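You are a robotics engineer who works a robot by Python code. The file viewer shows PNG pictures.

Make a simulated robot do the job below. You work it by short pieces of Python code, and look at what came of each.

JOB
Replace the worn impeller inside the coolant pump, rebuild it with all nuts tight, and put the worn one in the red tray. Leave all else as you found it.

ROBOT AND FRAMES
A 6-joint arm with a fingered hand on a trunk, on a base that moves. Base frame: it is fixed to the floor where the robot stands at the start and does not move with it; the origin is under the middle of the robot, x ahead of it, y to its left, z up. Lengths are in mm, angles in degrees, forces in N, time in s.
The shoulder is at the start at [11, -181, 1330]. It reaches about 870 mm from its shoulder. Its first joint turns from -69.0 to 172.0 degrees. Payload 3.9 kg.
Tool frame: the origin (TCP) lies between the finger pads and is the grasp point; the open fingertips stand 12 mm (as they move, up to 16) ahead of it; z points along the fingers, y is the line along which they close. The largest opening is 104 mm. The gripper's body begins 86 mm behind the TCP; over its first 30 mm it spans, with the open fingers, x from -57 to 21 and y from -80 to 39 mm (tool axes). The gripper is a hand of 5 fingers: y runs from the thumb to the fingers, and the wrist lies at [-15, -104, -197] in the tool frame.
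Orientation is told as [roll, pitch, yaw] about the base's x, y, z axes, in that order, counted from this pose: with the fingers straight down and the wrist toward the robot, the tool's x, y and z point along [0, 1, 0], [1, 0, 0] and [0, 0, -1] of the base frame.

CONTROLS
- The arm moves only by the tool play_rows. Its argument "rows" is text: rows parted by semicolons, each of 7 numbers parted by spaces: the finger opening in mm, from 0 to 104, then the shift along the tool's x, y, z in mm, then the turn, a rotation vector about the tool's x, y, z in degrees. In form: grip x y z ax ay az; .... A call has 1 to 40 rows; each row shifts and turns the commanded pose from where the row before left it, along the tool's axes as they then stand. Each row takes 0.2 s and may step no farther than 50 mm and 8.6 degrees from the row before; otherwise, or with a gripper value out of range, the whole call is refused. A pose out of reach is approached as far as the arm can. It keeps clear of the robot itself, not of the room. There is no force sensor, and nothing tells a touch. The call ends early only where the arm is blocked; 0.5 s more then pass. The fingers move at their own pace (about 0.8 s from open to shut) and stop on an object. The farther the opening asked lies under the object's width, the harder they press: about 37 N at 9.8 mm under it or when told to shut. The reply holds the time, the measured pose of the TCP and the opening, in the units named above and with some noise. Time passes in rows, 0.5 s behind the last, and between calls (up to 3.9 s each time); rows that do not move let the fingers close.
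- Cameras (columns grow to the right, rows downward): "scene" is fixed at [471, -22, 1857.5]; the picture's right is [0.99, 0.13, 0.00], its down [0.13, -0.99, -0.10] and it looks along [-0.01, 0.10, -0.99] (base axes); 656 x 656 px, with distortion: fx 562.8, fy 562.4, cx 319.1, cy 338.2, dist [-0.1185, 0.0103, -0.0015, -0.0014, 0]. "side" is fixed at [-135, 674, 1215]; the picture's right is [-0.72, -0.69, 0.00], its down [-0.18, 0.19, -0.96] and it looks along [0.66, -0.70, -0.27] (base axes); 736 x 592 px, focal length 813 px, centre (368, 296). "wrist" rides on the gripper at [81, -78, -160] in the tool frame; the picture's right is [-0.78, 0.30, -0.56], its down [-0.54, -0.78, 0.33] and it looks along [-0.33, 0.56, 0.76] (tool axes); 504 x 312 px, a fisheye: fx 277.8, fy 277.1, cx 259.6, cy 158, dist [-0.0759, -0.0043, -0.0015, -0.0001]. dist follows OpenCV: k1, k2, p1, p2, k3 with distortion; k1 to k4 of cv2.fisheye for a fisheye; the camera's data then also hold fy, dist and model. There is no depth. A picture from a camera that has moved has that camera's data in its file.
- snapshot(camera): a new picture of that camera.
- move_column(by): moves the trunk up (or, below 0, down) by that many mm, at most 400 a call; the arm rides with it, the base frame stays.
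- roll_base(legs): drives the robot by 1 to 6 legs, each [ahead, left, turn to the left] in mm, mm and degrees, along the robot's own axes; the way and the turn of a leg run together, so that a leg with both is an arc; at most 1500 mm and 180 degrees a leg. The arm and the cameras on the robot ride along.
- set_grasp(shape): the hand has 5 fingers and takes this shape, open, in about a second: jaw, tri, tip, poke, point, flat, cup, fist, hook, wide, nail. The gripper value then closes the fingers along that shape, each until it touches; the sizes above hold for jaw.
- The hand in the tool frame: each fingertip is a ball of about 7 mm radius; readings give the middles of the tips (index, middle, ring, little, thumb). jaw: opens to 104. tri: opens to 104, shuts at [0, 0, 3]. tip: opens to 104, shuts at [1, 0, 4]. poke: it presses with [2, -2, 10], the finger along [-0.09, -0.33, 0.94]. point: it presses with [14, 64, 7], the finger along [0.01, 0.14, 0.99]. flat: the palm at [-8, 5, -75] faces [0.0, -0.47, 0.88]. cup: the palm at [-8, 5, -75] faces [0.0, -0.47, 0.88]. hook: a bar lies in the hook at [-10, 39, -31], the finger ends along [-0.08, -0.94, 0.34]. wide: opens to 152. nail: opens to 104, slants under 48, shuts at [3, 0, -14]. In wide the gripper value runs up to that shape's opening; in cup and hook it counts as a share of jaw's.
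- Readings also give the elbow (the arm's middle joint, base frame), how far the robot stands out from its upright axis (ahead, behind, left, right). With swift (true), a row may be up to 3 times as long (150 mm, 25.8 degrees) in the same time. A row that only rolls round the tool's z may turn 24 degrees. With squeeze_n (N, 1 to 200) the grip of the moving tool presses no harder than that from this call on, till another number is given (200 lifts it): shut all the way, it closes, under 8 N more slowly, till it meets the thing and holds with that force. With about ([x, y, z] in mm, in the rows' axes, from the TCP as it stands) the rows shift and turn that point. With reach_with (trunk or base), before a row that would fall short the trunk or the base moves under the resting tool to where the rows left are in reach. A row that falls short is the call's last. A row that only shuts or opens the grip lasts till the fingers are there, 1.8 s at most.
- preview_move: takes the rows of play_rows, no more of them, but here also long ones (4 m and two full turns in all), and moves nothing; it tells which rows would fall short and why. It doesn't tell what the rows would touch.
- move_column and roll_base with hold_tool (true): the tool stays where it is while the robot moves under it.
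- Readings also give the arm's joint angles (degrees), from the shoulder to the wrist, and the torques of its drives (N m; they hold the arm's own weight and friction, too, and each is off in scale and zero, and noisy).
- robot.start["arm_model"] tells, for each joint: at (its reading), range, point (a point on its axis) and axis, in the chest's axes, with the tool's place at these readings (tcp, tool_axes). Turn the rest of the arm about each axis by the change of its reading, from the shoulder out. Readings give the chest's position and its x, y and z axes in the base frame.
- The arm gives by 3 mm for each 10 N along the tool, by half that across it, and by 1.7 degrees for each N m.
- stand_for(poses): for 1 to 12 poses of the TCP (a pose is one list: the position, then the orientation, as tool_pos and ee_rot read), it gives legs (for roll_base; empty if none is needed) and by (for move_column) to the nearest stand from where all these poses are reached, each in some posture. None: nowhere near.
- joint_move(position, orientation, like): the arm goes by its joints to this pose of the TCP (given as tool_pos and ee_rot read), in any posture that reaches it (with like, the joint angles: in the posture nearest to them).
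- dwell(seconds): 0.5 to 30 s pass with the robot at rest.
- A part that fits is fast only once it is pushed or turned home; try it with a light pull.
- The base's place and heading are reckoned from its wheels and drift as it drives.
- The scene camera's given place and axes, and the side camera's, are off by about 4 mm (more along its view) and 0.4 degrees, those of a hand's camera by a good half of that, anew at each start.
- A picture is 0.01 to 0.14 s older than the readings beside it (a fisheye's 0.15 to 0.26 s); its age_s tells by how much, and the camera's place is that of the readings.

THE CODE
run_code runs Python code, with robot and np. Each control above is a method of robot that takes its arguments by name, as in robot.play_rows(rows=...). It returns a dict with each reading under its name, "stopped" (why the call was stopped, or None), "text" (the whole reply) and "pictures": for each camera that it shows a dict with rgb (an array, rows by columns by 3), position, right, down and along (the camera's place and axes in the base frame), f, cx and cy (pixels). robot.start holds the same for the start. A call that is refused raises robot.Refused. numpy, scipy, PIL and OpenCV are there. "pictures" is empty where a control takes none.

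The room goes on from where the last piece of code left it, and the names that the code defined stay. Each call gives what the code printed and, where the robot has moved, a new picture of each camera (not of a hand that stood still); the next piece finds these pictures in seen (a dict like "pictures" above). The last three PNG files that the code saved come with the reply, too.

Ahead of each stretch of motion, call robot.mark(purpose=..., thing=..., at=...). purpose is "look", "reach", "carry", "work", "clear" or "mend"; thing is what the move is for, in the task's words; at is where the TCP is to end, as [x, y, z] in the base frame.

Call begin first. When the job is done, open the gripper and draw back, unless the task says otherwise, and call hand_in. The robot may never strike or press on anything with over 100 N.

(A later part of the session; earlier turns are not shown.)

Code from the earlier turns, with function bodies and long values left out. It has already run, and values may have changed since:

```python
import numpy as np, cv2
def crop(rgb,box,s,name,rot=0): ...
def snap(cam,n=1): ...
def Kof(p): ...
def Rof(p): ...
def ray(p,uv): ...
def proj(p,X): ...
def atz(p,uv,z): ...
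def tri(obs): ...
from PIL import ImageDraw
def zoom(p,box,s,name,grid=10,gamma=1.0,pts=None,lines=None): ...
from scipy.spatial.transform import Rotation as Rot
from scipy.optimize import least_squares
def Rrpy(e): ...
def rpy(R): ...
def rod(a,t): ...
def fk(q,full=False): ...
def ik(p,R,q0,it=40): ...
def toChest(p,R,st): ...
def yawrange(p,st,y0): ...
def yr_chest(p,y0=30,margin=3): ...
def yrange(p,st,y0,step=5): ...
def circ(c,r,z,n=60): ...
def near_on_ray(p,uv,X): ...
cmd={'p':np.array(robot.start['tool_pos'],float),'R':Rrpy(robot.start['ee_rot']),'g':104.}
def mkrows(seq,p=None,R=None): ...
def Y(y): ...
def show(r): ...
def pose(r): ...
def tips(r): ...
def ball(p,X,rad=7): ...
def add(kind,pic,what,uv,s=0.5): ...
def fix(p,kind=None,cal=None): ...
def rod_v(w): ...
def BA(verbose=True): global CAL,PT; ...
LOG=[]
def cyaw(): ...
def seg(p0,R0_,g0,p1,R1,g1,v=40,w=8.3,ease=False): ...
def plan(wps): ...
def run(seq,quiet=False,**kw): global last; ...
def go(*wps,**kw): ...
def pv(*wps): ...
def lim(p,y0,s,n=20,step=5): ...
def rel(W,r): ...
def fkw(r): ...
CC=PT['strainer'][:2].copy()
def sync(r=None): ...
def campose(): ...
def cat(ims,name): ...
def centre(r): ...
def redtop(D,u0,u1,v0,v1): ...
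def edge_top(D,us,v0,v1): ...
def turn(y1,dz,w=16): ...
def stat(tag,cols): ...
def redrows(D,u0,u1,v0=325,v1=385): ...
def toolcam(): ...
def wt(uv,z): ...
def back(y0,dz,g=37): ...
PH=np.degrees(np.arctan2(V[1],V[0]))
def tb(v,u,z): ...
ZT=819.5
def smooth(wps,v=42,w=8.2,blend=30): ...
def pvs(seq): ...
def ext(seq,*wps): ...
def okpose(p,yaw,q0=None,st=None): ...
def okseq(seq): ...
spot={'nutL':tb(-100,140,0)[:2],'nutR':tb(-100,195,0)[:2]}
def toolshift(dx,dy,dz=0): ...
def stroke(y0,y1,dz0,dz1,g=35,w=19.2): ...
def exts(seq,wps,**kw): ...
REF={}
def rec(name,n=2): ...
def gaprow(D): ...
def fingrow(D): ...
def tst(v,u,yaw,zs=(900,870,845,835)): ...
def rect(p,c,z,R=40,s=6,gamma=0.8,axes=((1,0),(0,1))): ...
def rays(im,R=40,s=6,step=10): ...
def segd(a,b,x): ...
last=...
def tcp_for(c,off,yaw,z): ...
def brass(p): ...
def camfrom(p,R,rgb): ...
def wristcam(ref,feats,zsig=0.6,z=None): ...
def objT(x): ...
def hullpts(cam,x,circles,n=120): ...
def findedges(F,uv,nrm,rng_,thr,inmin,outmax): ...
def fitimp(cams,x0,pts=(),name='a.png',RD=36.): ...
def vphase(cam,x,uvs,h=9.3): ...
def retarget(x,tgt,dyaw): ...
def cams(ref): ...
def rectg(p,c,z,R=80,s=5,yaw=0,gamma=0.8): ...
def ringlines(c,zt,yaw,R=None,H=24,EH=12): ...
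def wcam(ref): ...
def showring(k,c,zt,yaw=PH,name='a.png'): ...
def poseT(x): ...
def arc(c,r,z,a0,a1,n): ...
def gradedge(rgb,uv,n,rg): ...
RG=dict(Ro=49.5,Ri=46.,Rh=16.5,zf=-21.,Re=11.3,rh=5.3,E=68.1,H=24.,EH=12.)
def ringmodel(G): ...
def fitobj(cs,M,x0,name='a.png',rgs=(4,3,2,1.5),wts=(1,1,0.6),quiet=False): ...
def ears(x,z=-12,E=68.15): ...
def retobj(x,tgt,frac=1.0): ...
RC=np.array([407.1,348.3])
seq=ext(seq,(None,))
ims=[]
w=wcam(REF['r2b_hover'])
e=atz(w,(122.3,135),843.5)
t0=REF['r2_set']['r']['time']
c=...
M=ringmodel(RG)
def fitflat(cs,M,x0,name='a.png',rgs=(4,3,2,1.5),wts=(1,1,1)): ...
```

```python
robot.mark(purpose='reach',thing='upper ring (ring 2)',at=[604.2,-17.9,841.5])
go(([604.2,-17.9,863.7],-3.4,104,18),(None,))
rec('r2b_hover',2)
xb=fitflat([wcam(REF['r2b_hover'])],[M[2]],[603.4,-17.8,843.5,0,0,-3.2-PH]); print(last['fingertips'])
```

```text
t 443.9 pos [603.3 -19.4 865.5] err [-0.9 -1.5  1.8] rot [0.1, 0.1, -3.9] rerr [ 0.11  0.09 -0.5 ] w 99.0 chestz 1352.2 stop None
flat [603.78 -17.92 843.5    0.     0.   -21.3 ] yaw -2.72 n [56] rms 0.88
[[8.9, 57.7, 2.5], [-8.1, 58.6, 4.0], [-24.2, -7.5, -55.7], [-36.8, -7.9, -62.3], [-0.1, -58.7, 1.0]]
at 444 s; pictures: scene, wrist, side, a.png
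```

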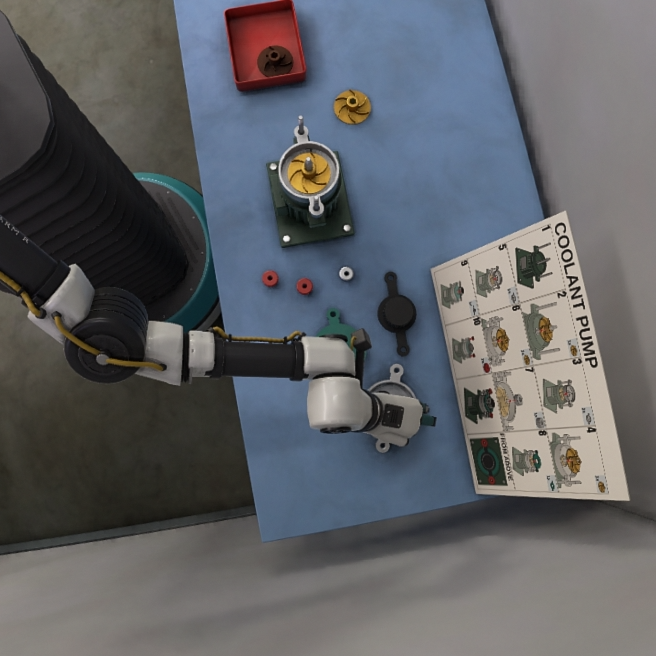

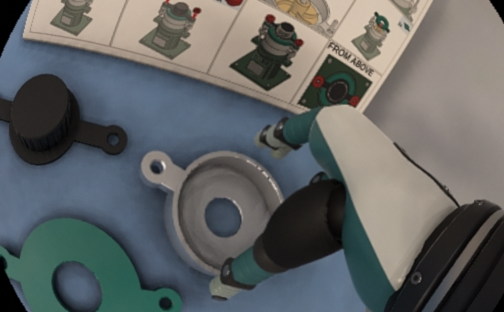

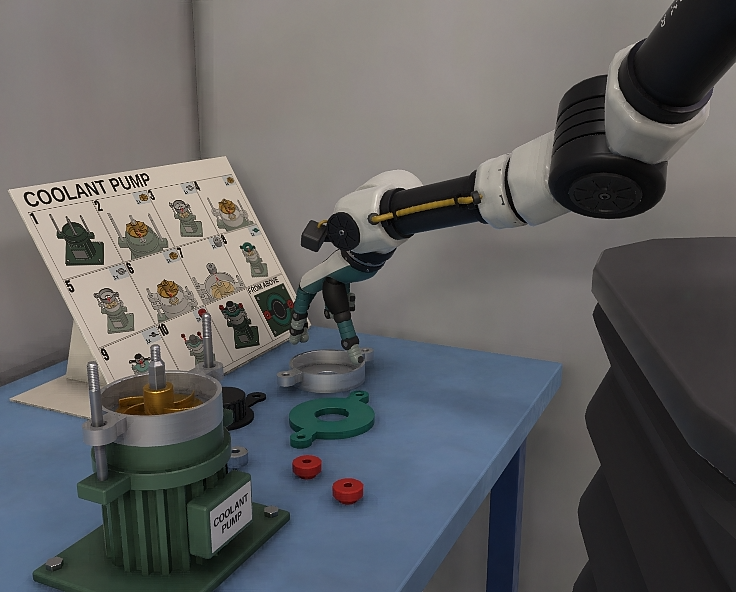

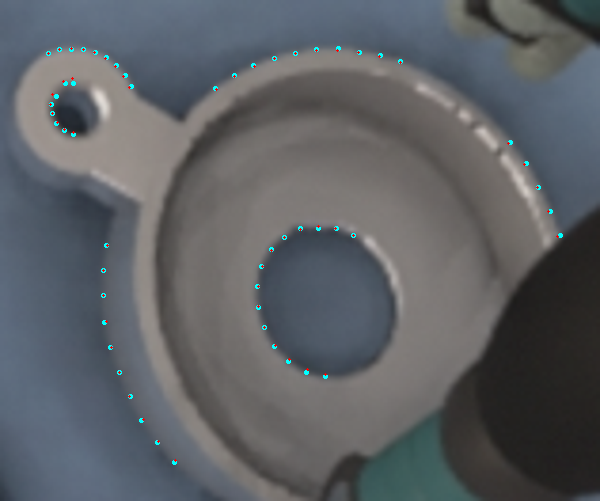

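```python
g=np.array([604.3,-18.6,841.5])
go((g,-3.0,104,11),(None,),(None,None,80),(None,),squeeze_n=25)
rec('r2b_grip',2); print(last['fingertips'])
robot.mark(purpose='carry',thing='upper ring (ring 2)',at=[*CC,985.5])
go((g+[0,0,8],None,None,8),(g+[0,0,24],None,None,16),(None,))
rec('r2b_lift',2)
ims=[]
for k,yw in (('r1b_lift',PH),('r2b_lift',-3)):
    w=wcam(REF[k]); p=REF[k]['cmd']['p']; ims.append(zoom(w,(130,100,370,312),3,None,grid=0,lines=[proj(w,l) for l in ringlines(p[:2],p[2]+2,yw)]))
cat(ims,'a.png')
```

```text
t 446.1 pos [602.7 -20.3 843.9] err [-1.6 -1.7  2.4] rot [0.1, 0.0, -3.5] rerr [ 0.1  -0.01 -0.5 ] w 96.4 chestz 1352.2 stop None
[[8.9, 55.3, 4.1], [-7.8, 54.3, 5.1], [-24.6, -5.6, -63.6], [-36.2, -7.9, -68.4], [-0.7, -53.2, 2.9]]
t 447.0 pos [601.7 -18.5 866.2] err [-2.6  0.1  0.7] rot [0.1, 0.2, -3.4] rerr [ 0.11  0.19 -0.4 ] w 96.4 chestz 1352.2 stop None
at 447 s; pictures: scene, wrist, side, a.png
```

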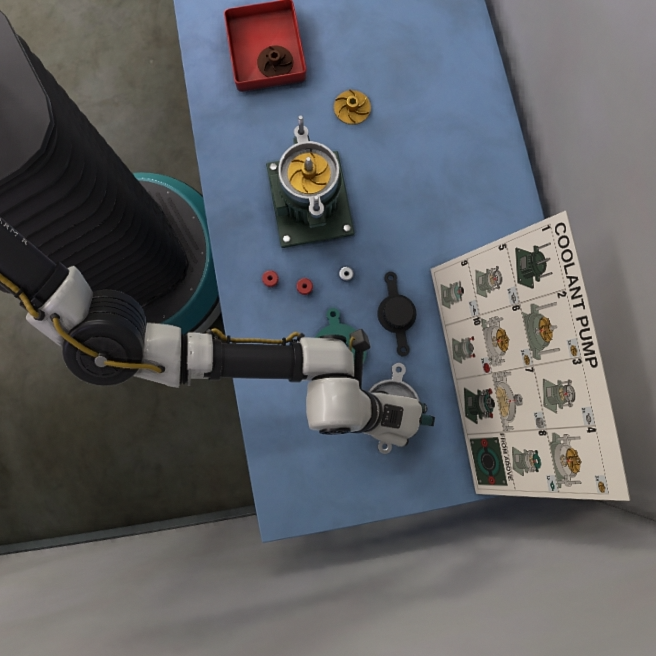

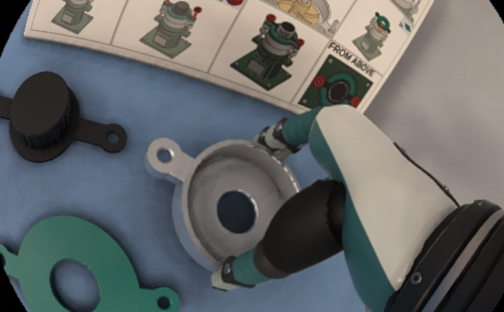

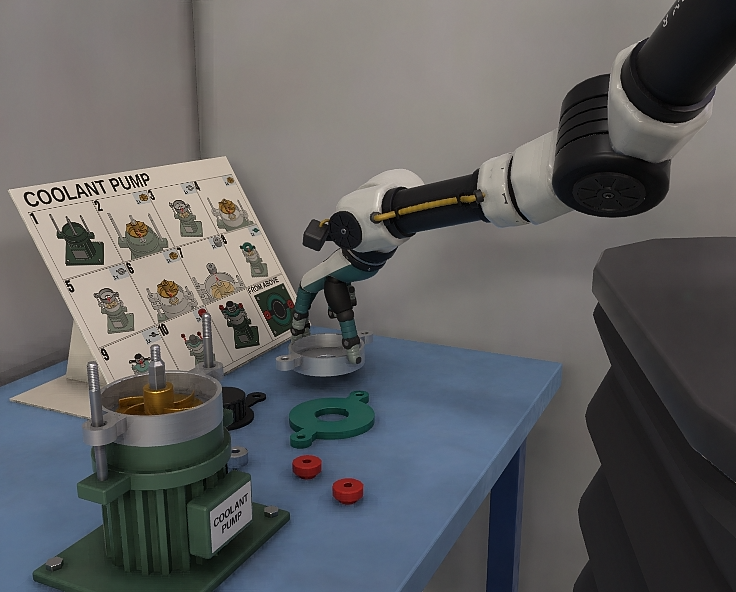

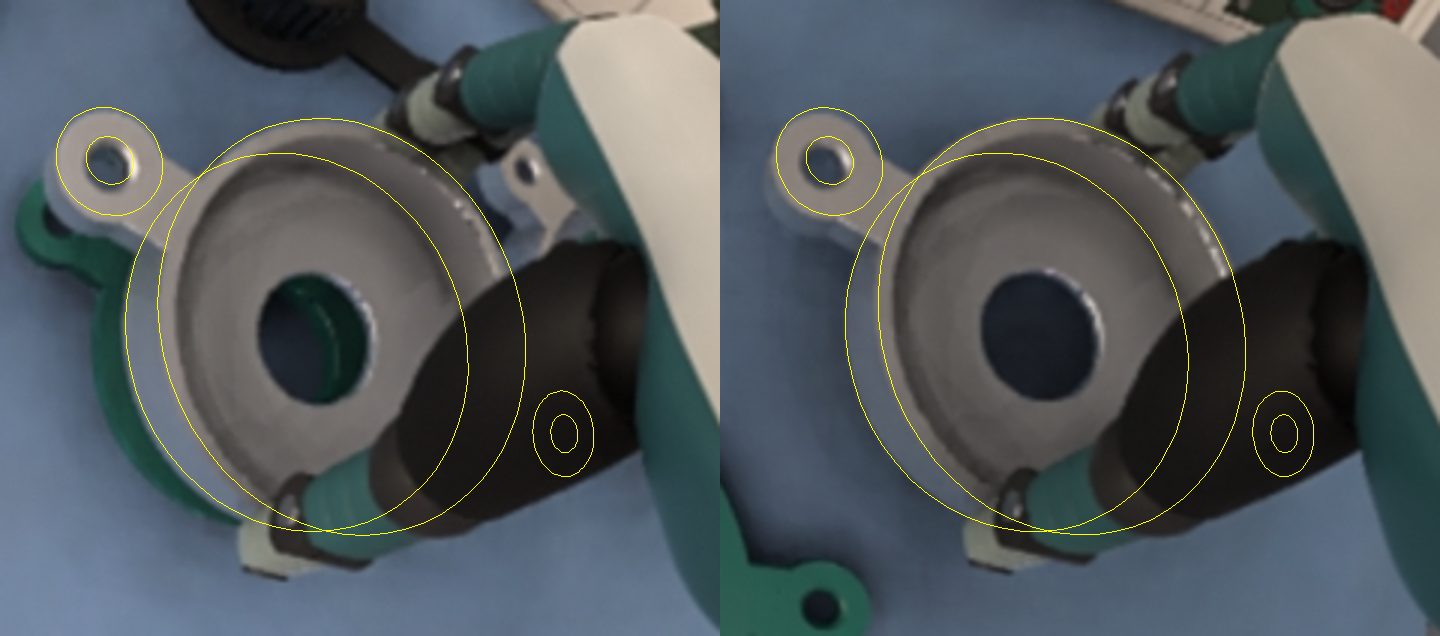

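```python
seq=smooth([([*g[:2],890],-3,80),(tb(112,360,962),3,80),(tb(100,190,1060),PH,80),([*CC,1062],PH,80),([406.9,348.0,1029],PH,80)],v=36)
seq=ext(seq,(None,))
if pvs(seq):
    run(seq); rec('r2b_over',3)
    x=fitobj(cams(REF['r2b_over']),ringmodel(RG),[*RC,1030,0,0,0]); ears(x)
```

```text
18 every row is in reach
t 451.1 pos [ 405.1  346.8 1030.1] err [-1.8 -1.2  1.1] rot [-0.1, 0.0, 18.4] rerr [-0.09 -0.03 -0.18] w 80.8 chestz 1352.4 stop None
fit [ 406.7   347.99 1029.21   -0.49    0.26    0.42] n [26, 18, 14] rms 1.47 sd [0.27 0.31 0.18 0.23 0.27 0.29]
ear-stud (V,U,z): L [-1.17  0.34  4.93] R [-0.06  0.36  6.3 ]
at 453 s; pictures: scene, wrist, side, a.png
```

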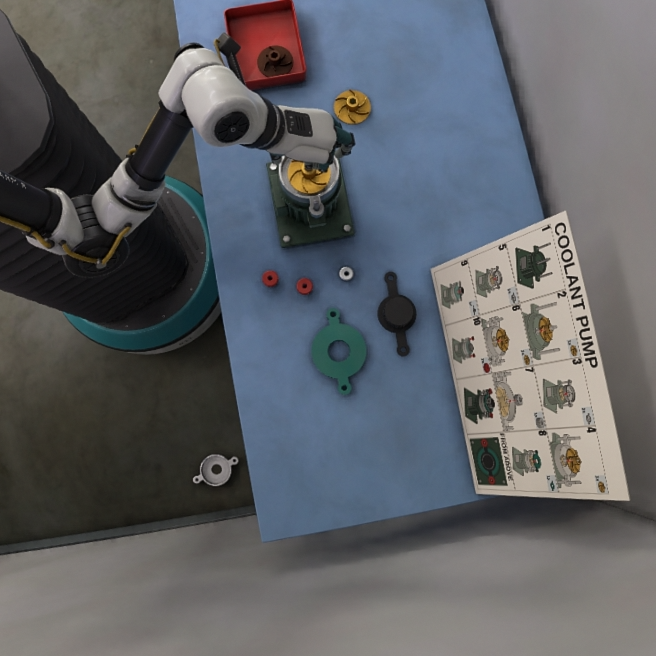

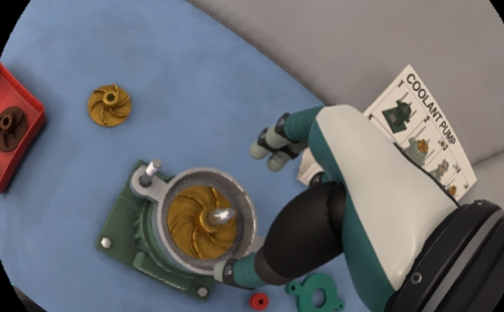

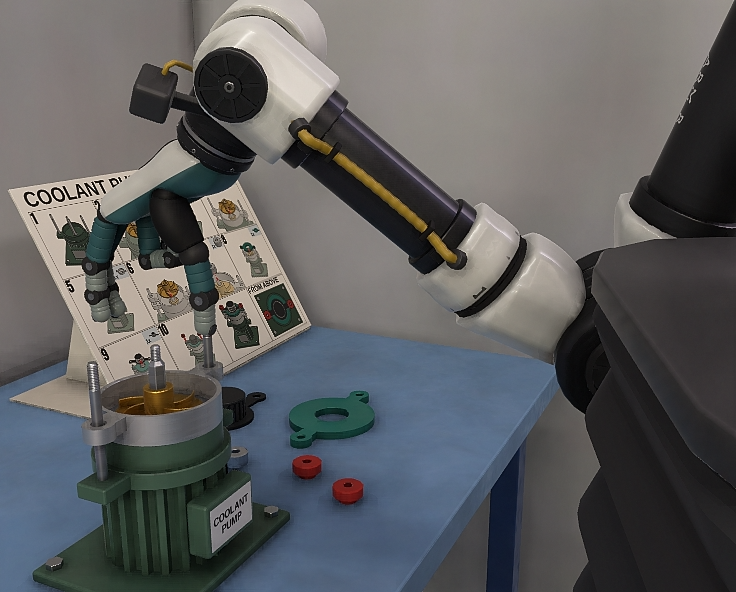

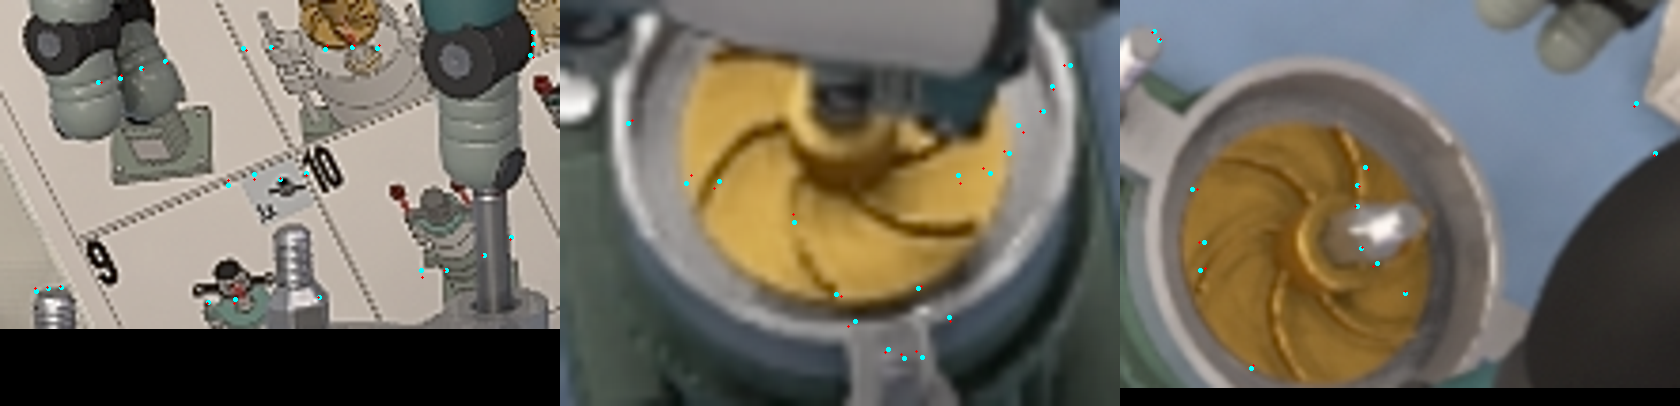

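```python
S=fix(snap('scene',5)); D=fix(snap('side',3))
zoom(S,(170,425,270,525),9,'a.png',gamma=0.8)
zoom(S,(0,250,330,600),3,'b.png',gamma=0.5,grid=20)
for uv in ((216,469),(197,479.5),(235,460.5)): print(uv,atz(S,uv,24))
for uv in ((0,548),(120,528),(252,508)): print('wall',uv,atz(S,uv,0))
for uv in ((260,541),(219,300),(174,0),(478,500)): print('table',uv,atz(S,uv,ZT))
print(last['text'])
```

```text
(216, 469) [ 183.46 -295.06   24.  ]
(197, 479.5) [ 127.46 -337.5    24.  ]
(235, 460.5) [ 240.24 -259.17   24.  ]
wall (0, 548) [-510.35 -679.45    0.  ]
wall (120, 528) [-107.01 -538.65    0.  ]
wall (252, 508) [ 314.08 -406.6     0.  ]
table (260, 541) [ 407.5  -293.47  819.5 ]
table (219, 300) [268.05 131.36 819.5 ]
table (174, 0) [ 67.24 744.78 819.5 ]
table (478, 500) [ 791.06 -168.73  819.5 ]
time: 451.1
tool_pos: [405.1, 346.8, 1030.1]
ee_rot: [-0.1, 0.0, 18.4]
width: 80.8
shape: tri
fingertips: [[8.1, 47.2, 4.1], [-9.0, 46.0, 4.0], [-24.4, -7.4, -57.8], [-36.6, -8.3, -63.8], [0.4, -48.4, 3.5]]
joint angles: [9.2, 14.2, 0.0, 121.9, 0.9, -96.4, 22.3]
joint torques: [10.3, 3.73, 0.3, 6.89, -0.9, 0.62, 0.04]
elbow: [97.3, 171.8, 1045.2]
joints allow a turn about the tool's z of: [70.0, -110.0]
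trunk travel left (down, up): [-455.0, 2.0]
robot x, y, heading: [-135.4, 319.2, 38.1]
stands out: [510.0, 295.0, 289.0, 380.0]
chest position: [-155.4, 300.0, 1352.4]
chest axes: [[0.7862, 0.6179, -0.0004], [-0.6179, 0.7862, 0.0025], [0.0019, -0.0017, 1.0]]
at 453 s; pictures: a.png, b.png
```

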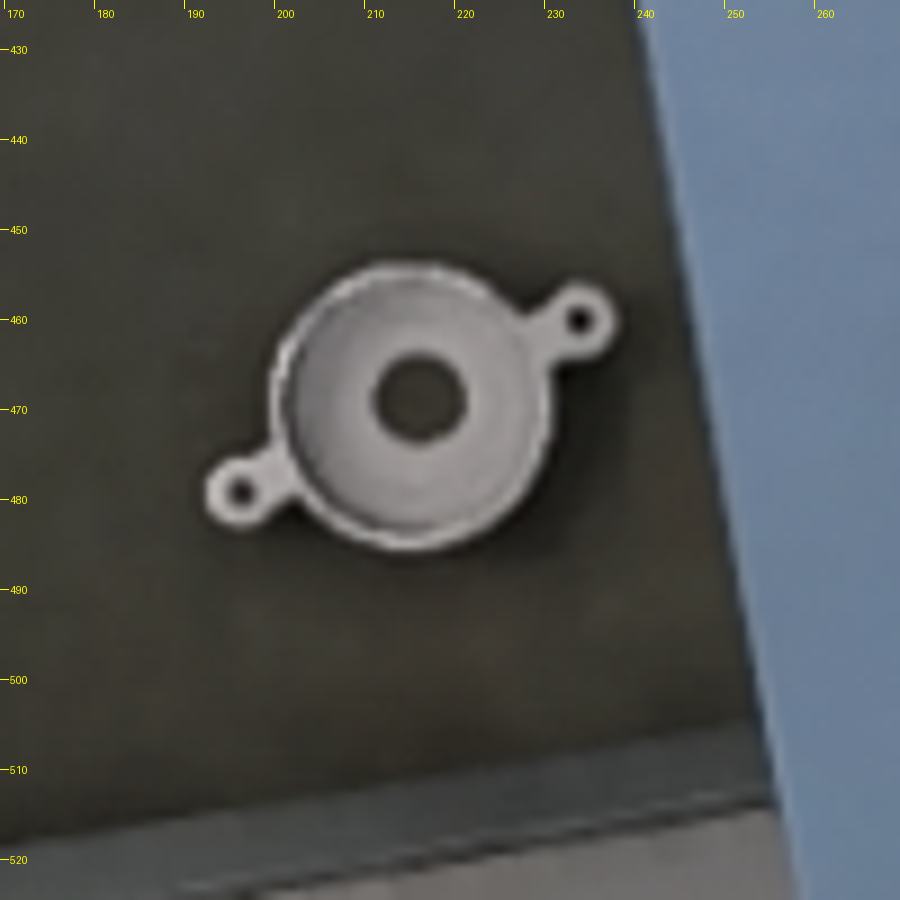

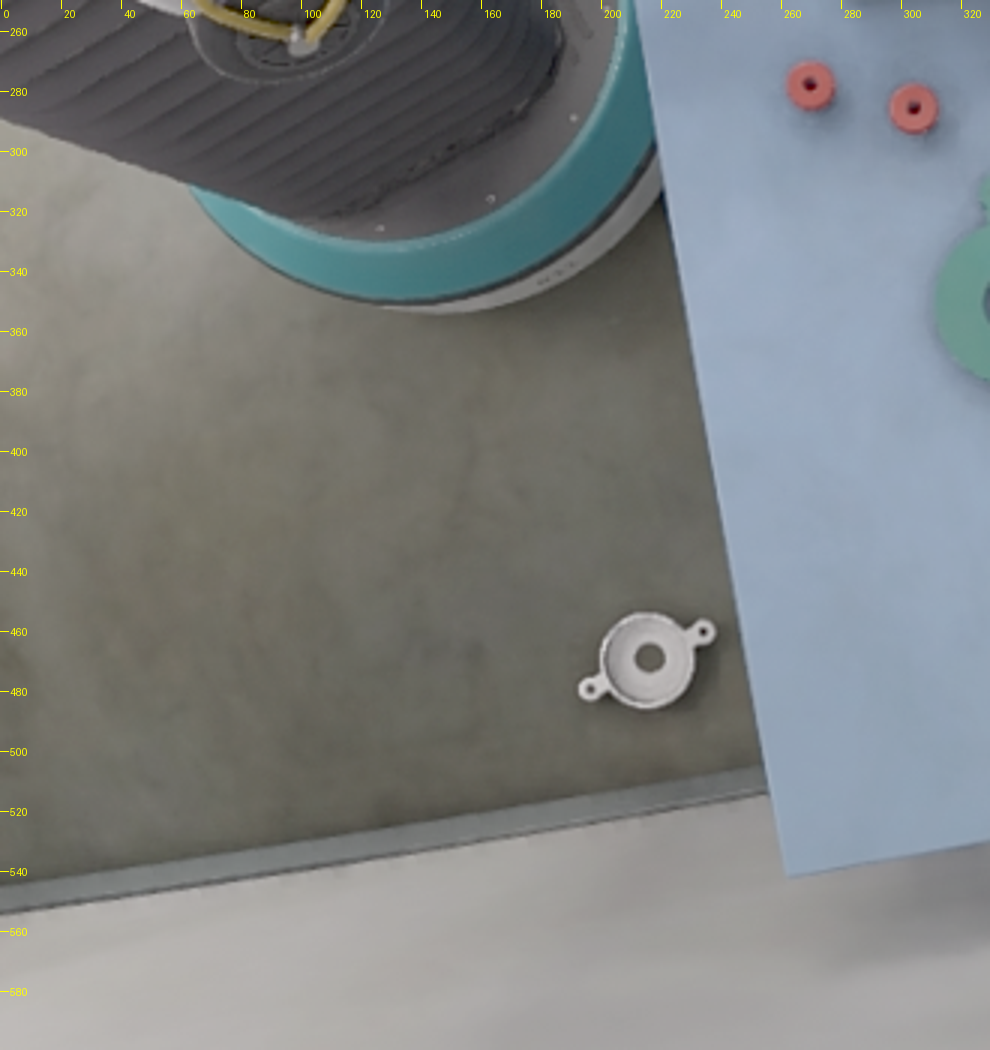

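```python
for k in ('in_hover','in_grip','in_lift'): print(k,REF[k]['r']['chest position'],REF[k]['r']['chest axes'],REF[k]['r']['trunk travel left (down, up)'])
am=robot.start['arm_model']; print(am)
print({k:v for k,v in robot.start.items() if k not in('pictures','arm_model','text')})
for z in (22,60,100,150,200,300):
    for yaw in (-56,-90,-10,34,124):
        try: r=robot.stand_for(poses=[[181,-296,z,0,0,yaw]]); print(z,yaw,r['text'][:200].replace('\n',' '))
        except Exception as e: print(z,yaw,e)
```

```text
in_hover [-141.4, 313.2, 1197.7] [[0.7845, 0.6166, -0.0663], [-0.6179, 0.7863, 0.0018], [0.0532, 0.0396, 0.9978]] [-303.0, 154.0]
in_grip [-141.5, 313.0, 1197.7] [[0.7845, 0.6166, -0.0662], [-0.6178, 0.7863, 0.0018], [0.0532, 0.0394, 0.9978]] [-303.0, 154.0]
in_lift [-153.9, 301.2, 1354.0] [[0.7863, 0.6179, -0.0025], [-0.6179, 0.7863, 0.0019], [0.0032, 0.0, 1.0]] [-455.0, 2.0]
{'at': [0.85, 35.11, 0.0, 143.67, 28.06, -100.47, 28.01], 'range': [[-66.0, 170.0], [-23.0, 147.0], [0.0, 0.0], [2.0, 144.0], [-164.0, 164.0], [-115.0, 115.0], [-172.0, 172.0]], 'point': [[40.1, -107.7, 1.4], [40.1, -177.4, 1.6], [41.3, -234.7, -79.5], [73.9, -368.5, -268.1], [154.7, -333.6, -217.6], [297.9, -292.1, -62.5], [331.1, -292.3, -106.3]], 'axis': [[0.0, -1.0, 0.0029], [-0.9999, 0.0, -0.0148], [0.0, 0.0, 0.0], [-0.0085, -0.8164, 0.5775], [0.5826, 0.4653, 0.6664], [0.3748, -0.8813, 0.2877], [0.6034, -0.0037, -0.7975]], 'slides': [False, False, False, False, False, False, False], 'tcp': [402.7, -278.1, -259.6], 'tool_axes': [[-0.0003, 1.0, -0.0049], [1.0, 0.0003, 0.0019], [0.0019, -0.0049, -1.0]]}
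{'stopped': None, 'time': 0.0, 'tool_pos': [371.6, -284.0, 1066.7], 'ee_rot': [0.1, -0.1, -0.1], 'width': 103.6, 'shape': 'jaw', 'fingertips': [[5.3, 57.9, 3.2], [-11.3, 58.9, 4.3], [-28.1, 59.1, -0.4], [-43.3, 56.6, -18.1], [0.3, -59.0, 2.6]], 'joint angles': [0.9, 35.1, 0.0, 143.7, 28.1, -100.5, 28.0], 'joint torques': [6.96, 7.01, 0.35, 5.07, -0.85, 0.71, 0.08], 'elbow': [45.0, -372.7, 1063.2], 'trunk travel left (down, up)': [-432.0, 25.0], 'robot x, y, heading': [-0.9, 0.9, 0.0], 'stands out': [449.0, 284.0, 284.0, 450.0], 'chest position': [-28.9, -4.4, 1329.6], 'chest axes': [[1.0, 0.0, -0.0023], [0.0, 1.0, 0.0029], [0.0023, -0.0029, 1.0]]}
22 -56 legs: None by: None
22 -90 legs: None by: None
22 -10 legs: None by: None
22 34 legs: None by: None
22 124 legs: None by: None
60 -56 legs: None by: None
60 -90 legs: None by: None
60 -10 legs: None by: None
60 34 legs: None by: None
60 124 legs: None by: None
100 -56 legs: None by: None
100 -90 legs: None by: None
100 -10 legs: None by: None
100 34 legs: None by: None
100 124 legs: None by: None
150 -56 legs: [[-225.0, -300.0, 0.0]] by: -400.0
150 -90 legs: [[-150.0, -300.0, 0.0], [0.0, 0.0, -15.0]] by: -400.0
150 -10 legs: [[-300.0, -300.0, 0.0]] by: -400.0
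150 34 legs: [[-375.0, -375.0, 0.0]] by: -400.0
150 124 legs: None by: None
200 -56 legs: [[-225.0, -300.0, 0.0]] by: -400.0
200 -90 legs: [[-150.0, -300.0, 0.0]] by: -400.0
200 -10 legs: [[-300.0, -300.0, 0.0]] by: -400.0
200 34 legs: [[-375.0, -375.0, 0.0]] by: -400.0
200 124 legs: [[-150.0, -300.0, 0.0], [0.0, 0.0, -15.0]] by: -400.0
300 -56 legs: [[-75.0, -150.0, 0.0]] by: -400.0
300 -90 legs: [[-75.0, -150.0, 0.0]] by: -400.0
300 -10 legs: [[-225.0, -150.0, 0.0]] by: -400.0
300 34 legs: [[-225.0, -225.0, 0.0]] by: -400.0
300 124 legs: [[-150.0, -300.0, 0.0]] by: -400.0
at 453 s; pictures: scene, wrist, side
```

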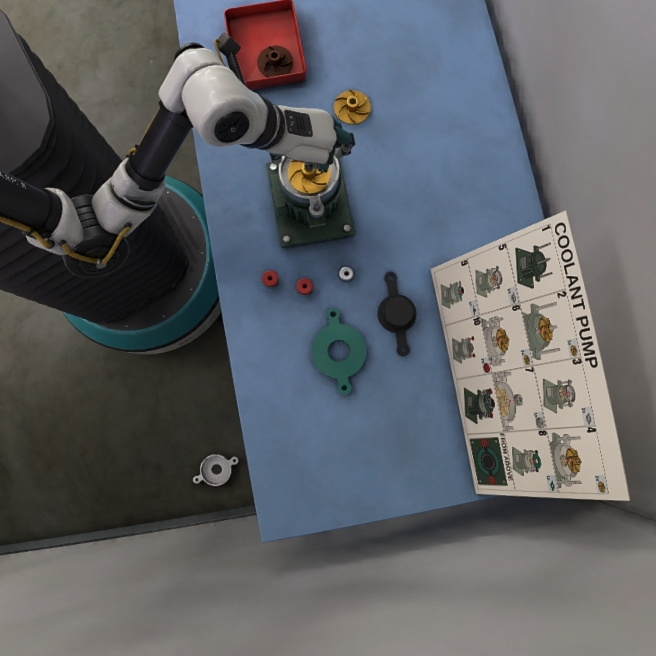

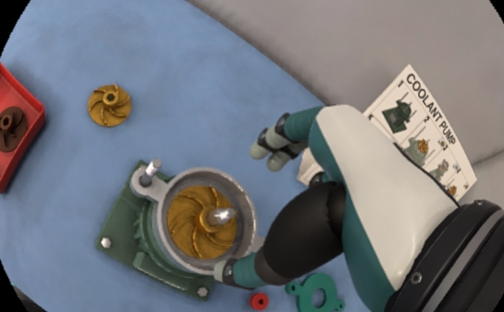

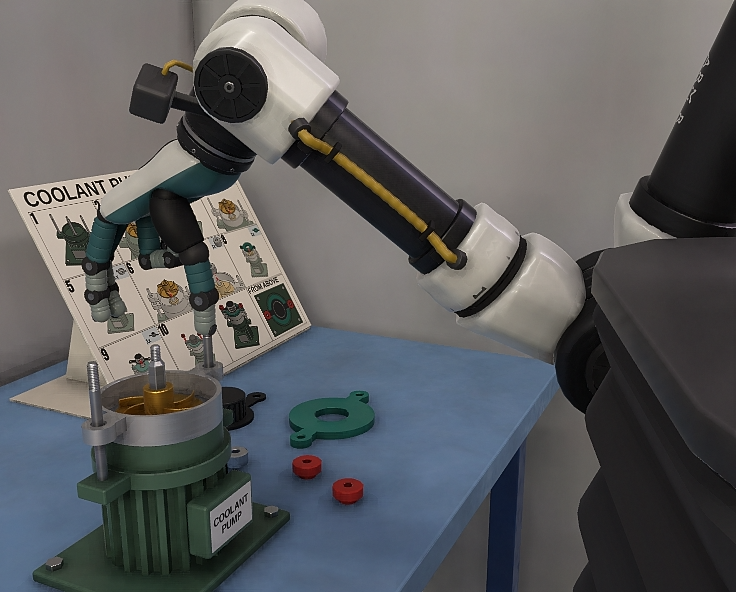

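```python
import time
def sf(p,o):
    r=robot.stand_for(poses=[[*p,*o]]); return (r.get('legs'),r.get('by'))
t=time.time()
for pitch in (15,28,37):
    for yaw in (-60,0,60):
        lo,hi=-20,160; best=None
        for _ in range(5):
            m=(lo+hi)/2; a=sf([181,-296,m],[0,pitch,yaw])
            if a[0] is None: lo=m
            else: hi=m; best=a
        print(pitch,yaw,round(hi,1),best,round(time.time()-t,1))
```

```text
15 -60 86.9 ([[-150.0, -300.0, 0.0], [0.0, 0.0, -30.0]], -400.0) 1.6
15 0 92.5 ([[-375.0, -375.0, 0.0]], -400.0) 3.2
15 60 103.8 ([[-375.0, -375.0, 0.0]], -400.0) 4.7
28 -60 98.1 ([[-225.0, -300.0, 0.0], [0.0, 0.0, -15.0]], -400.0) 6.4
28 0 98.1 ([[-375.0, -375.0, 0.0]], -400.0) 7.9
28 60 98.1 ([[-150.0, -300.0, 0.0], [0.0, 0.0, -30.0]], -400.0) 10.0
37 -60 103.8 ([[-375.0, -375.0, 0.0]], -400.0) 11.7
37 0 109.4 ([[-75.0, -300.0, 0.0], [0.0, 0.0, -30.0]], -400.0) 13.3
37 60 98.1 ([[-75.0, -300.0, 0.0], [0.0, 0.0, -30.0]], -400.0) 14.9
at 453 s; pictures: scene, wrist, side
```

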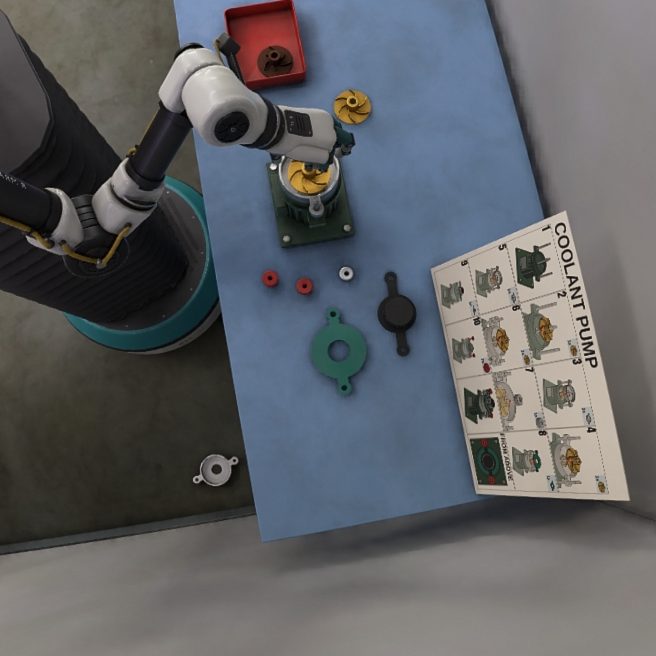

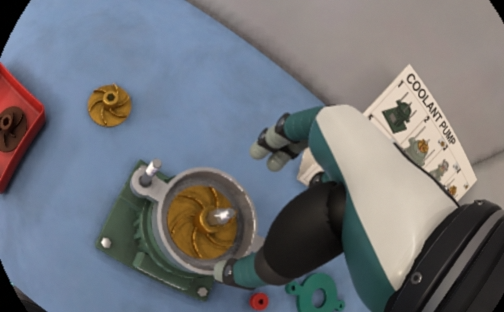

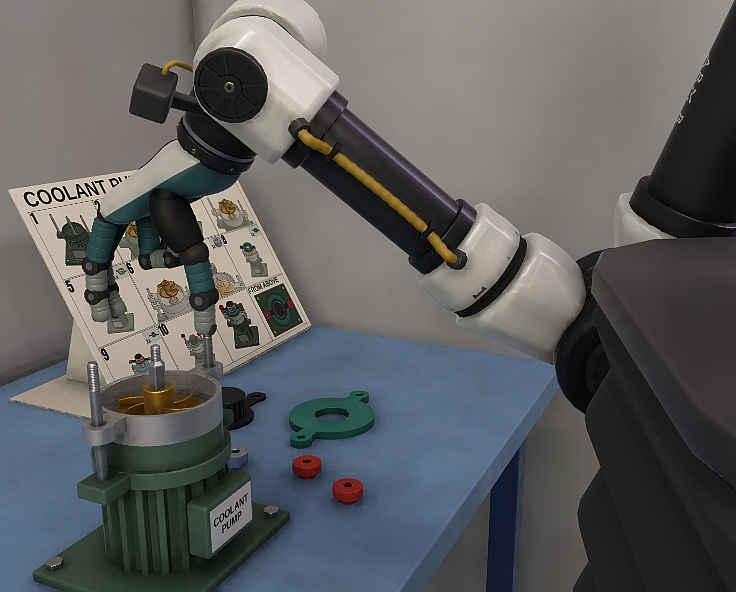

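```python
AM=robot.start['arm_model']; AT=np.array(AM['at']); AP=np.array(AM['point']); AX=np.array(AM['axis']); AR=np.array(AM['range'])
def fk(q):
    Rm=np.eye(3); t=np.zeros(3); pts=[]
    for i in range(7):
        pts.append(Rm@AP[i]+t)
        if i==2: continue
        Ri=Rot.from_rotvec(AX[i]/np.linalg.norm(AX[i])*np.radians(q[i]-AT[i])).as_matrix()
        t=t+Rm@(AP[i]-Ri@AP[i]); Rm=Rm@Ri
    return Rm@np.array(AM['tcp'])+t,Rm@np.array(AM['tool_axes']).T,np.array(pts)
def chest(r): return np.array(r['chest position']),np.array(r['chest axes']).T
cp,cR=chest(last); p,R,pts=fk(last['joint angles']); print(cp+cR@p,last['tool_pos'],rpy(cR@R),cp+cR@pts[3],last['elbow'])
for q4 in (2,5,10):
  for q6 in (-20,-14,-9,0):
    p,R,pts=fk([0,0,0,q4,0,q6,0]); print(q4,q6,np.round(p-pts[1],1),round(np.linalg.norm(p-pts[1]),1),np.round(rpy(R),1))
bx,by_,bh=last['robot x, y, heading']
t=time.time()
for az in (-45,-58):
  for rad in (340,365,390):
    a=np.radians(bh+az); P=[bx+rad*np.cos(a),by_+rad*np.sin(a)]; out=[]
    for pitch in (18,28):
        lo,hi=40,104; best=None
        for _ in range(5):
            m=(lo+hi)/2; s=sf([*P,m],[0,pitch,bh+az])
            if s[0] is None: lo=m
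            else: hi=m; best=s
        out.append((pitch,hi,best))
    print(az,rad,out,round(time.time()-t))
```

```text
[ 404.69  349.08 1031.09] [405.1, 346.8, 1030.1] [-0.17  0.01 18.31] [  99.31  171.18 1041.61] [97.3, 171.8, 1045.2]
2 -20 [ -91.2  -49.2 -833.4] 839.8 [-0.3 55.  -0.2]
2 -14 [ -69.8  -49.2 -842.9] 847.2 [-0.3 49.  -0.2]
2 -9 [ -51.4  -49.3 -849.1] 852.1 [-0.2 44.  -0.2]
2 0 [ -17.1  -49.3 -856.2] 857.8 [-0.2 35.  -0.1]
5 -20 [ -64.7  -49.2 -839. ] 843.0 [-0.3 52.  -0.2]
5 -14 [ -42.9  -49.2 -847.4] 849.9 [-0.2 46.  -0.2]
5 -9 [ -24.1  -49.3 -852.7] 854.4 [-0.2 41.  -0.2]
5 0 [  10.5  -49.3 -857.9] 859.4 [-0.2 32.  -0.1]
10 -20 [ -20.   -49.2 -845.3] 847.0 [-0.2 47.  -0.2]
10 -14 [   2.4  -49.3 -851.8] 853.2 [-0.2 41.  -0.2]
10 -9 [  21.5  -49.3 -855.4] 857.1 [-0.2 36.  -0.1]
10 0 [  56.5  -49.3 -857.6] 860.8 [-0.2 27.  -0.1]
-45 340 [(18, 86.0, ([[75.0, 75.0, 0.0]], -400.0)), (28, 86.0, ([[-75.0, -75.0, 0.0], [0.0, 0.0, 30.0]], -400.0))] 4
-45 365 [(18, 84.0, ([[-75.0, -150.0, 0.0], [0.0, 0.0, 30.0]], -400.0)), (28, 82.0, ([[-75.0, -225.0, 0.0], [0.0, 0.0, 60.0]], -400.0))] 8
-45 390 [(18, 90.0, ([[0.0, 0.0, 15.0]], -400.0)), (28, 84.0, ([[-75.0, -300.0, 0.0], [0.0, 0.0, 60.0]], -400.0))] 12
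-58 340 [(18, 90.0, ([[-75.0, 0.0, 0.0], [0.0, 0.0, 15.0]], -400.0)), (28, 80.0, ([[-150.0, -300.0, 0.0], [0.0, 0.0, 60.0]], -400.0))] 16
-58 365 [(18, 84.0, ([], -400.0)), (28, 82.0, ([[-150.0, -300.0, 0.0], [0.0, 0.0, 60.0]], -400.0))] 19
-58 390 [(18, 84.0, ([[75.0, 0.0, 0.0], [0.0, 0.0, -15.0]], -400.0)), (28, 86.0, ([[-150.0, -300.0, 0.0], [0.0, 0.0, 60.0]], -400.0))] 23
at 453 s; pictures: scene, wrist, side
```

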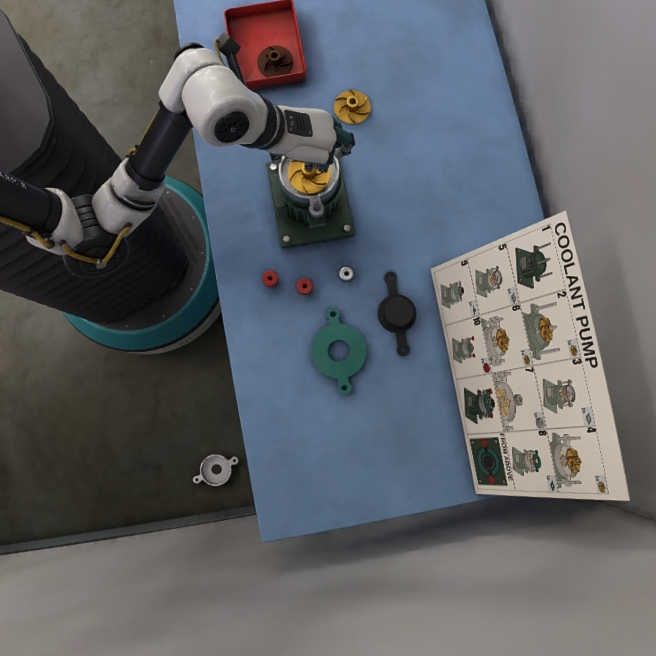

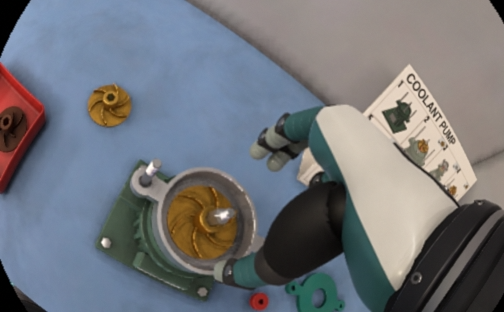

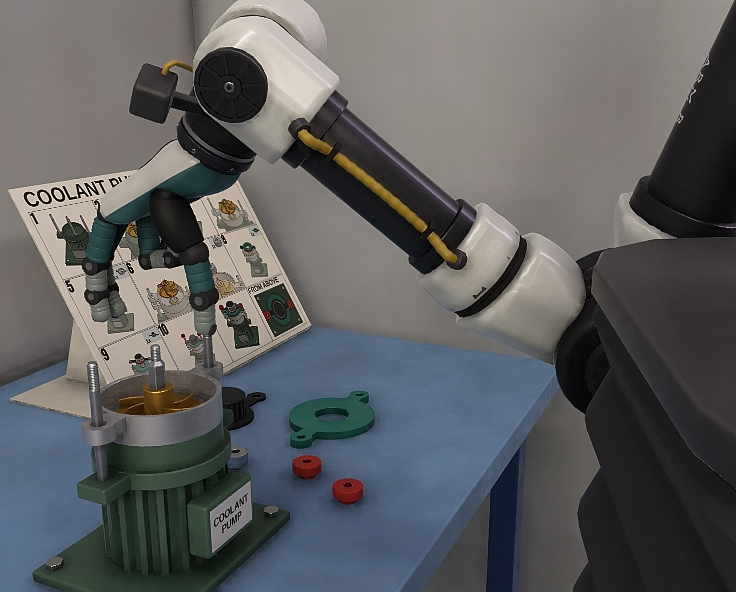

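```python
RF=np.array([181.,-296.])
robot.mark(purpose='mend',thing='upper ring (ring 2), fallen to the floor',at=[181,-296,20])
go(([403,346,1056],PH,50,27),quiet=True)
tgt=np.array(tb(-709.5,248.7,0))[:2]; hd=PH+11
bx,by_,bh=last['robot x, y, heading']; a=np.radians(bh); d=tgt-[bx,by_]
leg=[d@[np.cos(a),np.sin(a)],d@[-np.sin(a),np.cos(a)],hd-bh]; print(tgt,leg)
# the way and the turn run together: aim the arc so that it ends on the target
th=np.radians(leg[2]); A=np.array([[np.sin(th)/th,-(1-np.cos(th))/th],[(1-np.cos(th))/th,np.sin(th)/th]]); l2=np.linalg.solve(A,leg[:2]); print(l2)
last=robot.roll_base(legs=[[float(l2[0]),float(l2[1]),float(leg[2])]]); print(last['text'])
```

```text
[-186.23 -113.57] [np.float64(-307.03127160034893), np.float64(-309.1985777903901), np.float64(-8.52495546630567)]
[-283.46 -331.47]
time: 458.1
tool_pos: [353.4, -155.0, 1056.0]
ee_rot: [0.0, 0.0, 10.3]
width: 49.5
shape: tri
fingertips: [[8.1, 31.9, 3.9], [-9.0, 32.1, 3.4], [-23.6, -6.8, -55.7], [-36.6, -8.0, -60.2], [0.3, -32.1, 3.0]]
joint angles: [11.7, 15.0, 0.0, 124.8, 1.9, -101.8, 22.3]
joint torques: [10.1, 3.87, 0.36, 6.04, -0.87, 0.63, 0.02]
elbow: [43.9, -282.2, 1046.4]
trunk travel left (down, up): [-457.0, 0.0]
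robot x, y, heading: [-182.9, -104.3, 30.3]
stands out: [499.0, 284.0, 284.0, 380.0]
chest position: [-206.8, -121.7, 1352.5]
chest axes: [[0.8648, 0.5021, -0.0004], [-0.5021, 0.8648, 0.0027], [0.0018, -0.0022, 1.0]]
at 458 s; pictures: scene, wrist, side
```

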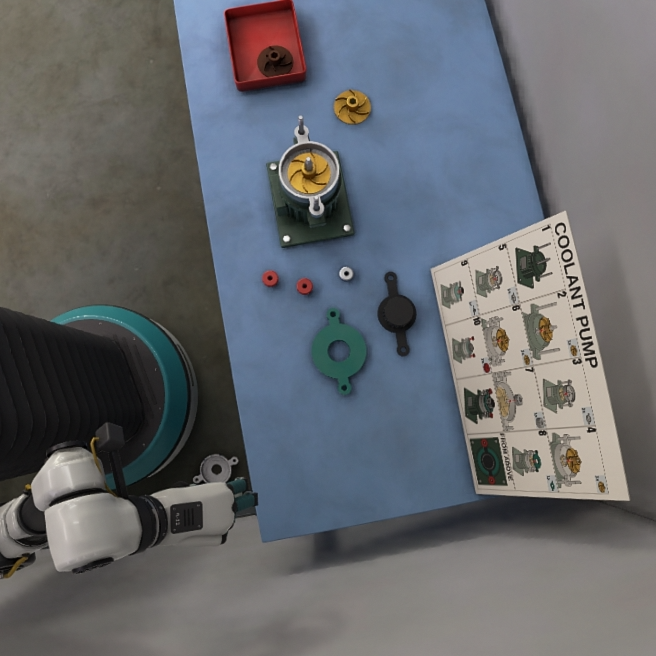

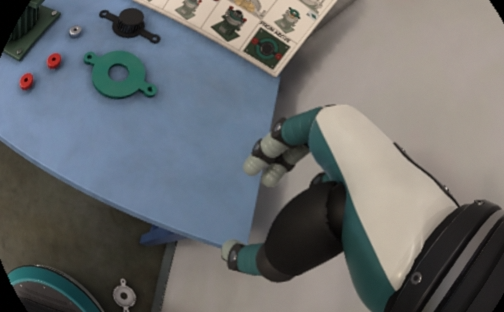

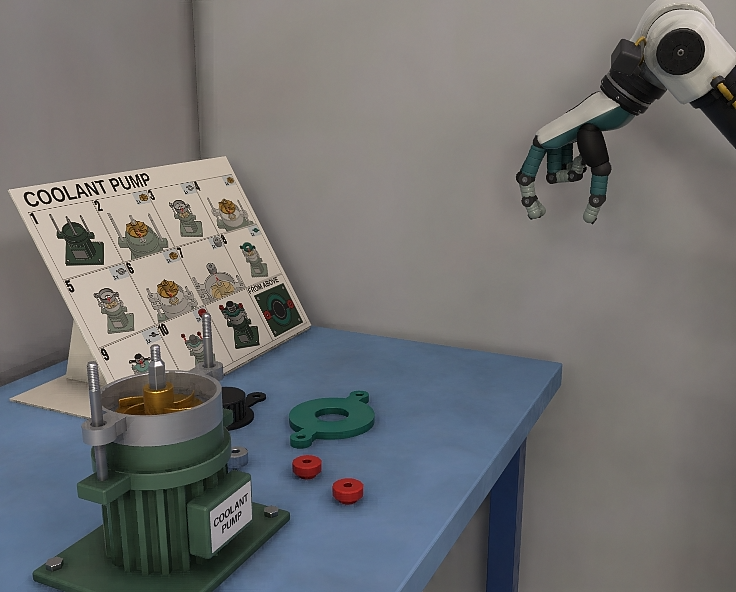

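```python
def sync():
    p,R=pose(last); cmd['p'],cmd['R']=p,R
sync()
IDX=[0,1,3,4,5,6]
def ik(p,R,q0,ch=None,wrot=3.0):
    cp,cR=chest(last) if ch is None else ch; pt=cR.T@(np.array(p)-cp); Rt=cR.T@R
    def res(y):
        q=np.zeros(7); q[IDX]=y; a,B,_=fk(q); return np.r_[a-pt,wrot*np.degrees(Rot.from_matrix(B@Rt.T).as_rotvec()),1e-3*(y-np.array(q0)[IDX])]
    s=least_squares(res,np.clip(np.array(q0,float)[IDX],AR[IDX,0]+.01,AR[IDX,1]-.01),bounds=(AR[IDX,0],AR[IDX,1])); q=np.zeros(7); q[IDX]=s.x
    return q,np.linalg.norm(s.fun[:3]),np.linalg.norm(s.fun[3:6])/wrot
aV=np.radians(PH); Vv=np.array([np.cos(aV),np.sin(aV)]); Uv=np.array([np.sin(aV),-np.cos(aV)])
def vu(p): d=np.array(p)[:2]-np.array(CC)[:2]; return np.round([d@Vv,d@Uv,p[2]])
def rb(ahead,left,z):
    bx,by_,bh=last['robot x, y, heading']; a=np.radians(bh); return np.array([bx+ahead*np.cos(a)-left*np.sin(a),by_+ahead*np.sin(a)+left*np.cos(a),z])
def inrb(p):
    bx,by_,bh=last['robot x, y, heading']; a=np.radians(bh); d=np.array(p)[:2]-[bx,by_]; return np.round([d@[np.cos(a),np.sin(a)],d@[-np.sin(a),np.cos(a)],p[2]],1)
q=np.array(last['joint angles']); cp,cR=chest(last)
print('ring in robot axes',inrb([*RF,24]))
for P_,o in ((rb(350,-300,1010),(0,8,10)),(rb(260,-310,900),(0,15,10)),(rb(240,-320,800),(0,20,10)),(rb(230,-320,700),(0,20,10)),(rb(220,-320,620),(0,20,10)),(rb(220,-320,560),(0,20,10))):
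    q,e,er=ik(P_,Rrpy(o),q); a,B,pts=fk(q); print(vu(P_),np.round(q),round(e,1),round(er,1),'elbow',vu(cp+cR@pts[3]),'wrist',vu(cp+cR@pts[5]))
```

```text
ring in robot axes [ 217.5 -349.1   24. ]
[-300.  464. 1010.] [  -4.   20.    0.  135.    7. -103.   30.] 0.0 0.0 elbow [-626.  523. 1041.] wrist [-377.  467. 1220.]
[-386.  492.  900.] [-27.  26.   0. 131.  10. -83.  37.] 0.0 0.0 elbow [-735.  580. 1076.] wrist [-437.  499. 1118.]
[-403.  506.  800.] [-26.  20.   0. 114.  10. -71.  30.] 0.0 0.0 elbow [-743.  550. 1062.] wrist [-436.  516. 1021.]
[-413.  508.  700.] [-22.  13.   0.  92.   6. -54.  24.] 0.0 0.0 elbow [-732.  509. 1044.] wrist [-446.  518.  921.]
[-423.  510.  620.] [-15.  10.   0.  70.   5. -39.  21.] 0.0 0.0 elbow [-699.  483. 1031.] wrist [-456.  520.  841.]
[-423.  510.  560.] [ -4.   8.   0.  44.   5. -24.  18.] 0.0 0.0 elbow [-640.  460. 1025.] wrist [-456.  520.  781.]
at 458 s; pictures: none, as the robot has not moved
```

```python
def smoothR(wps,v=42,w=8.0,blend=40):
    """flowing path through (pos,(roll,pitch,yaw),grip)"""
    P=[np.r_[cmd['p'],rpy(cmd['R']),cmd['g']]]
    for a in wps:
        a=list(a)+[None]*(3-len(a)); l=P[-1]
        P.append(np.r_[l[:3] if a[0] is None else a[0],l[3:6] if a[1] is None else a[1],l[6] if a[2] is None else a[2]])
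    pts=[P[0]]
    for i in range(1,len(P)-1):
        a,b,c=P[i-1:i+2]; la=np.linalg.norm((b-a)[:3])+1e-6;lc=np.linalg.norm((c-b)[:3])+1e-6
        s=b+(a-b)*min(.5,blend/la);e=b+(c-b)*min(.5,blend/lc)
        for t in np.linspace(0,1,9): pts.append((1-t)**2*s+2*t*(1-t)*b+t*t*e)
    pts.append(P[-1]);pts=np.array(pts);d=np.diff(pts,axis=0)
    c=np.r_[0,np.cumsum(np.maximum(np.linalg.norm(d[:,:3],axis=1)/v,np.linalg.norm(d[:,3:6],axis=1)/w)+1e-9)]
    n=int(np.ceil(c[-1]+1.0)); sp=np.ones(n)
    if n>=3: sp[0]=sp[-1]=.5
    s=np.cumsum(sp)/sp.sum()*c[-1]; Q=np.array([np.interp(s,c,pts[:,k]) for k in range(7)]).T
    return [(q[:3],Rrpy(q[3:6]),q[6]) for q in Q]
seq=smoothR([(rb(330,-300,1020),(0,8,10),40),(rb(260,-310,900),(0,15,10),35),(rb(225,-320,700),(0,20,10),30),(rb(220,-325,640),(0,20,10),30)])
if pvs(seq):
    run(seq)
    last=robot.move_column(by=-400); print(last['text'])
```

```text
14 every row is in reach
t 462.1 pos [ 170.3 -274.5  641. ] err [-0.72 -0.59  1.  ] rot [0.2, 20.1, 10.1] rerr [0.17 0.13 0.03] w 31.4 chestz 1352.2 stop None
time: 467.6
tool_pos: [171.7, -274.5, 241.3]
ee_rot: [-0.3, 20.2, 9.9]
width: 31.4
shape: tri
fingertips: [[8.6, 22.0, 4.0], [-9.2, 21.7, 4.8], [-25.4, -6.6, -56.1], [-37.1, -7.9, -62.1], [0.6, -22.8, 2.6]]
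joint angles: [-14.4, 14.8, 0.0, 95.5, 4.0, -42.0, 28.2]
joint torques: [-2.54, 3.43, 0.36, 5.44, -0.7, 0.41, 0.01]
elbow: [-100.6, -365.9, 643.4]
trunk travel left (down, up): [-57.0, 400.0]
robot x, y, heading: [-182.9, -104.2, 30.3]
stands out: [306.0, 284.0, 284.0, 401.0]
chest position: [-113.1, -66.3, 929.4]
chest axes: [[0.7905, 0.4601, -0.4043], [-0.5021, 0.8648, 0.0026], [0.3508, 0.2009, 0.9146]]
at 468 s; pictures: scene, wrist, side
```

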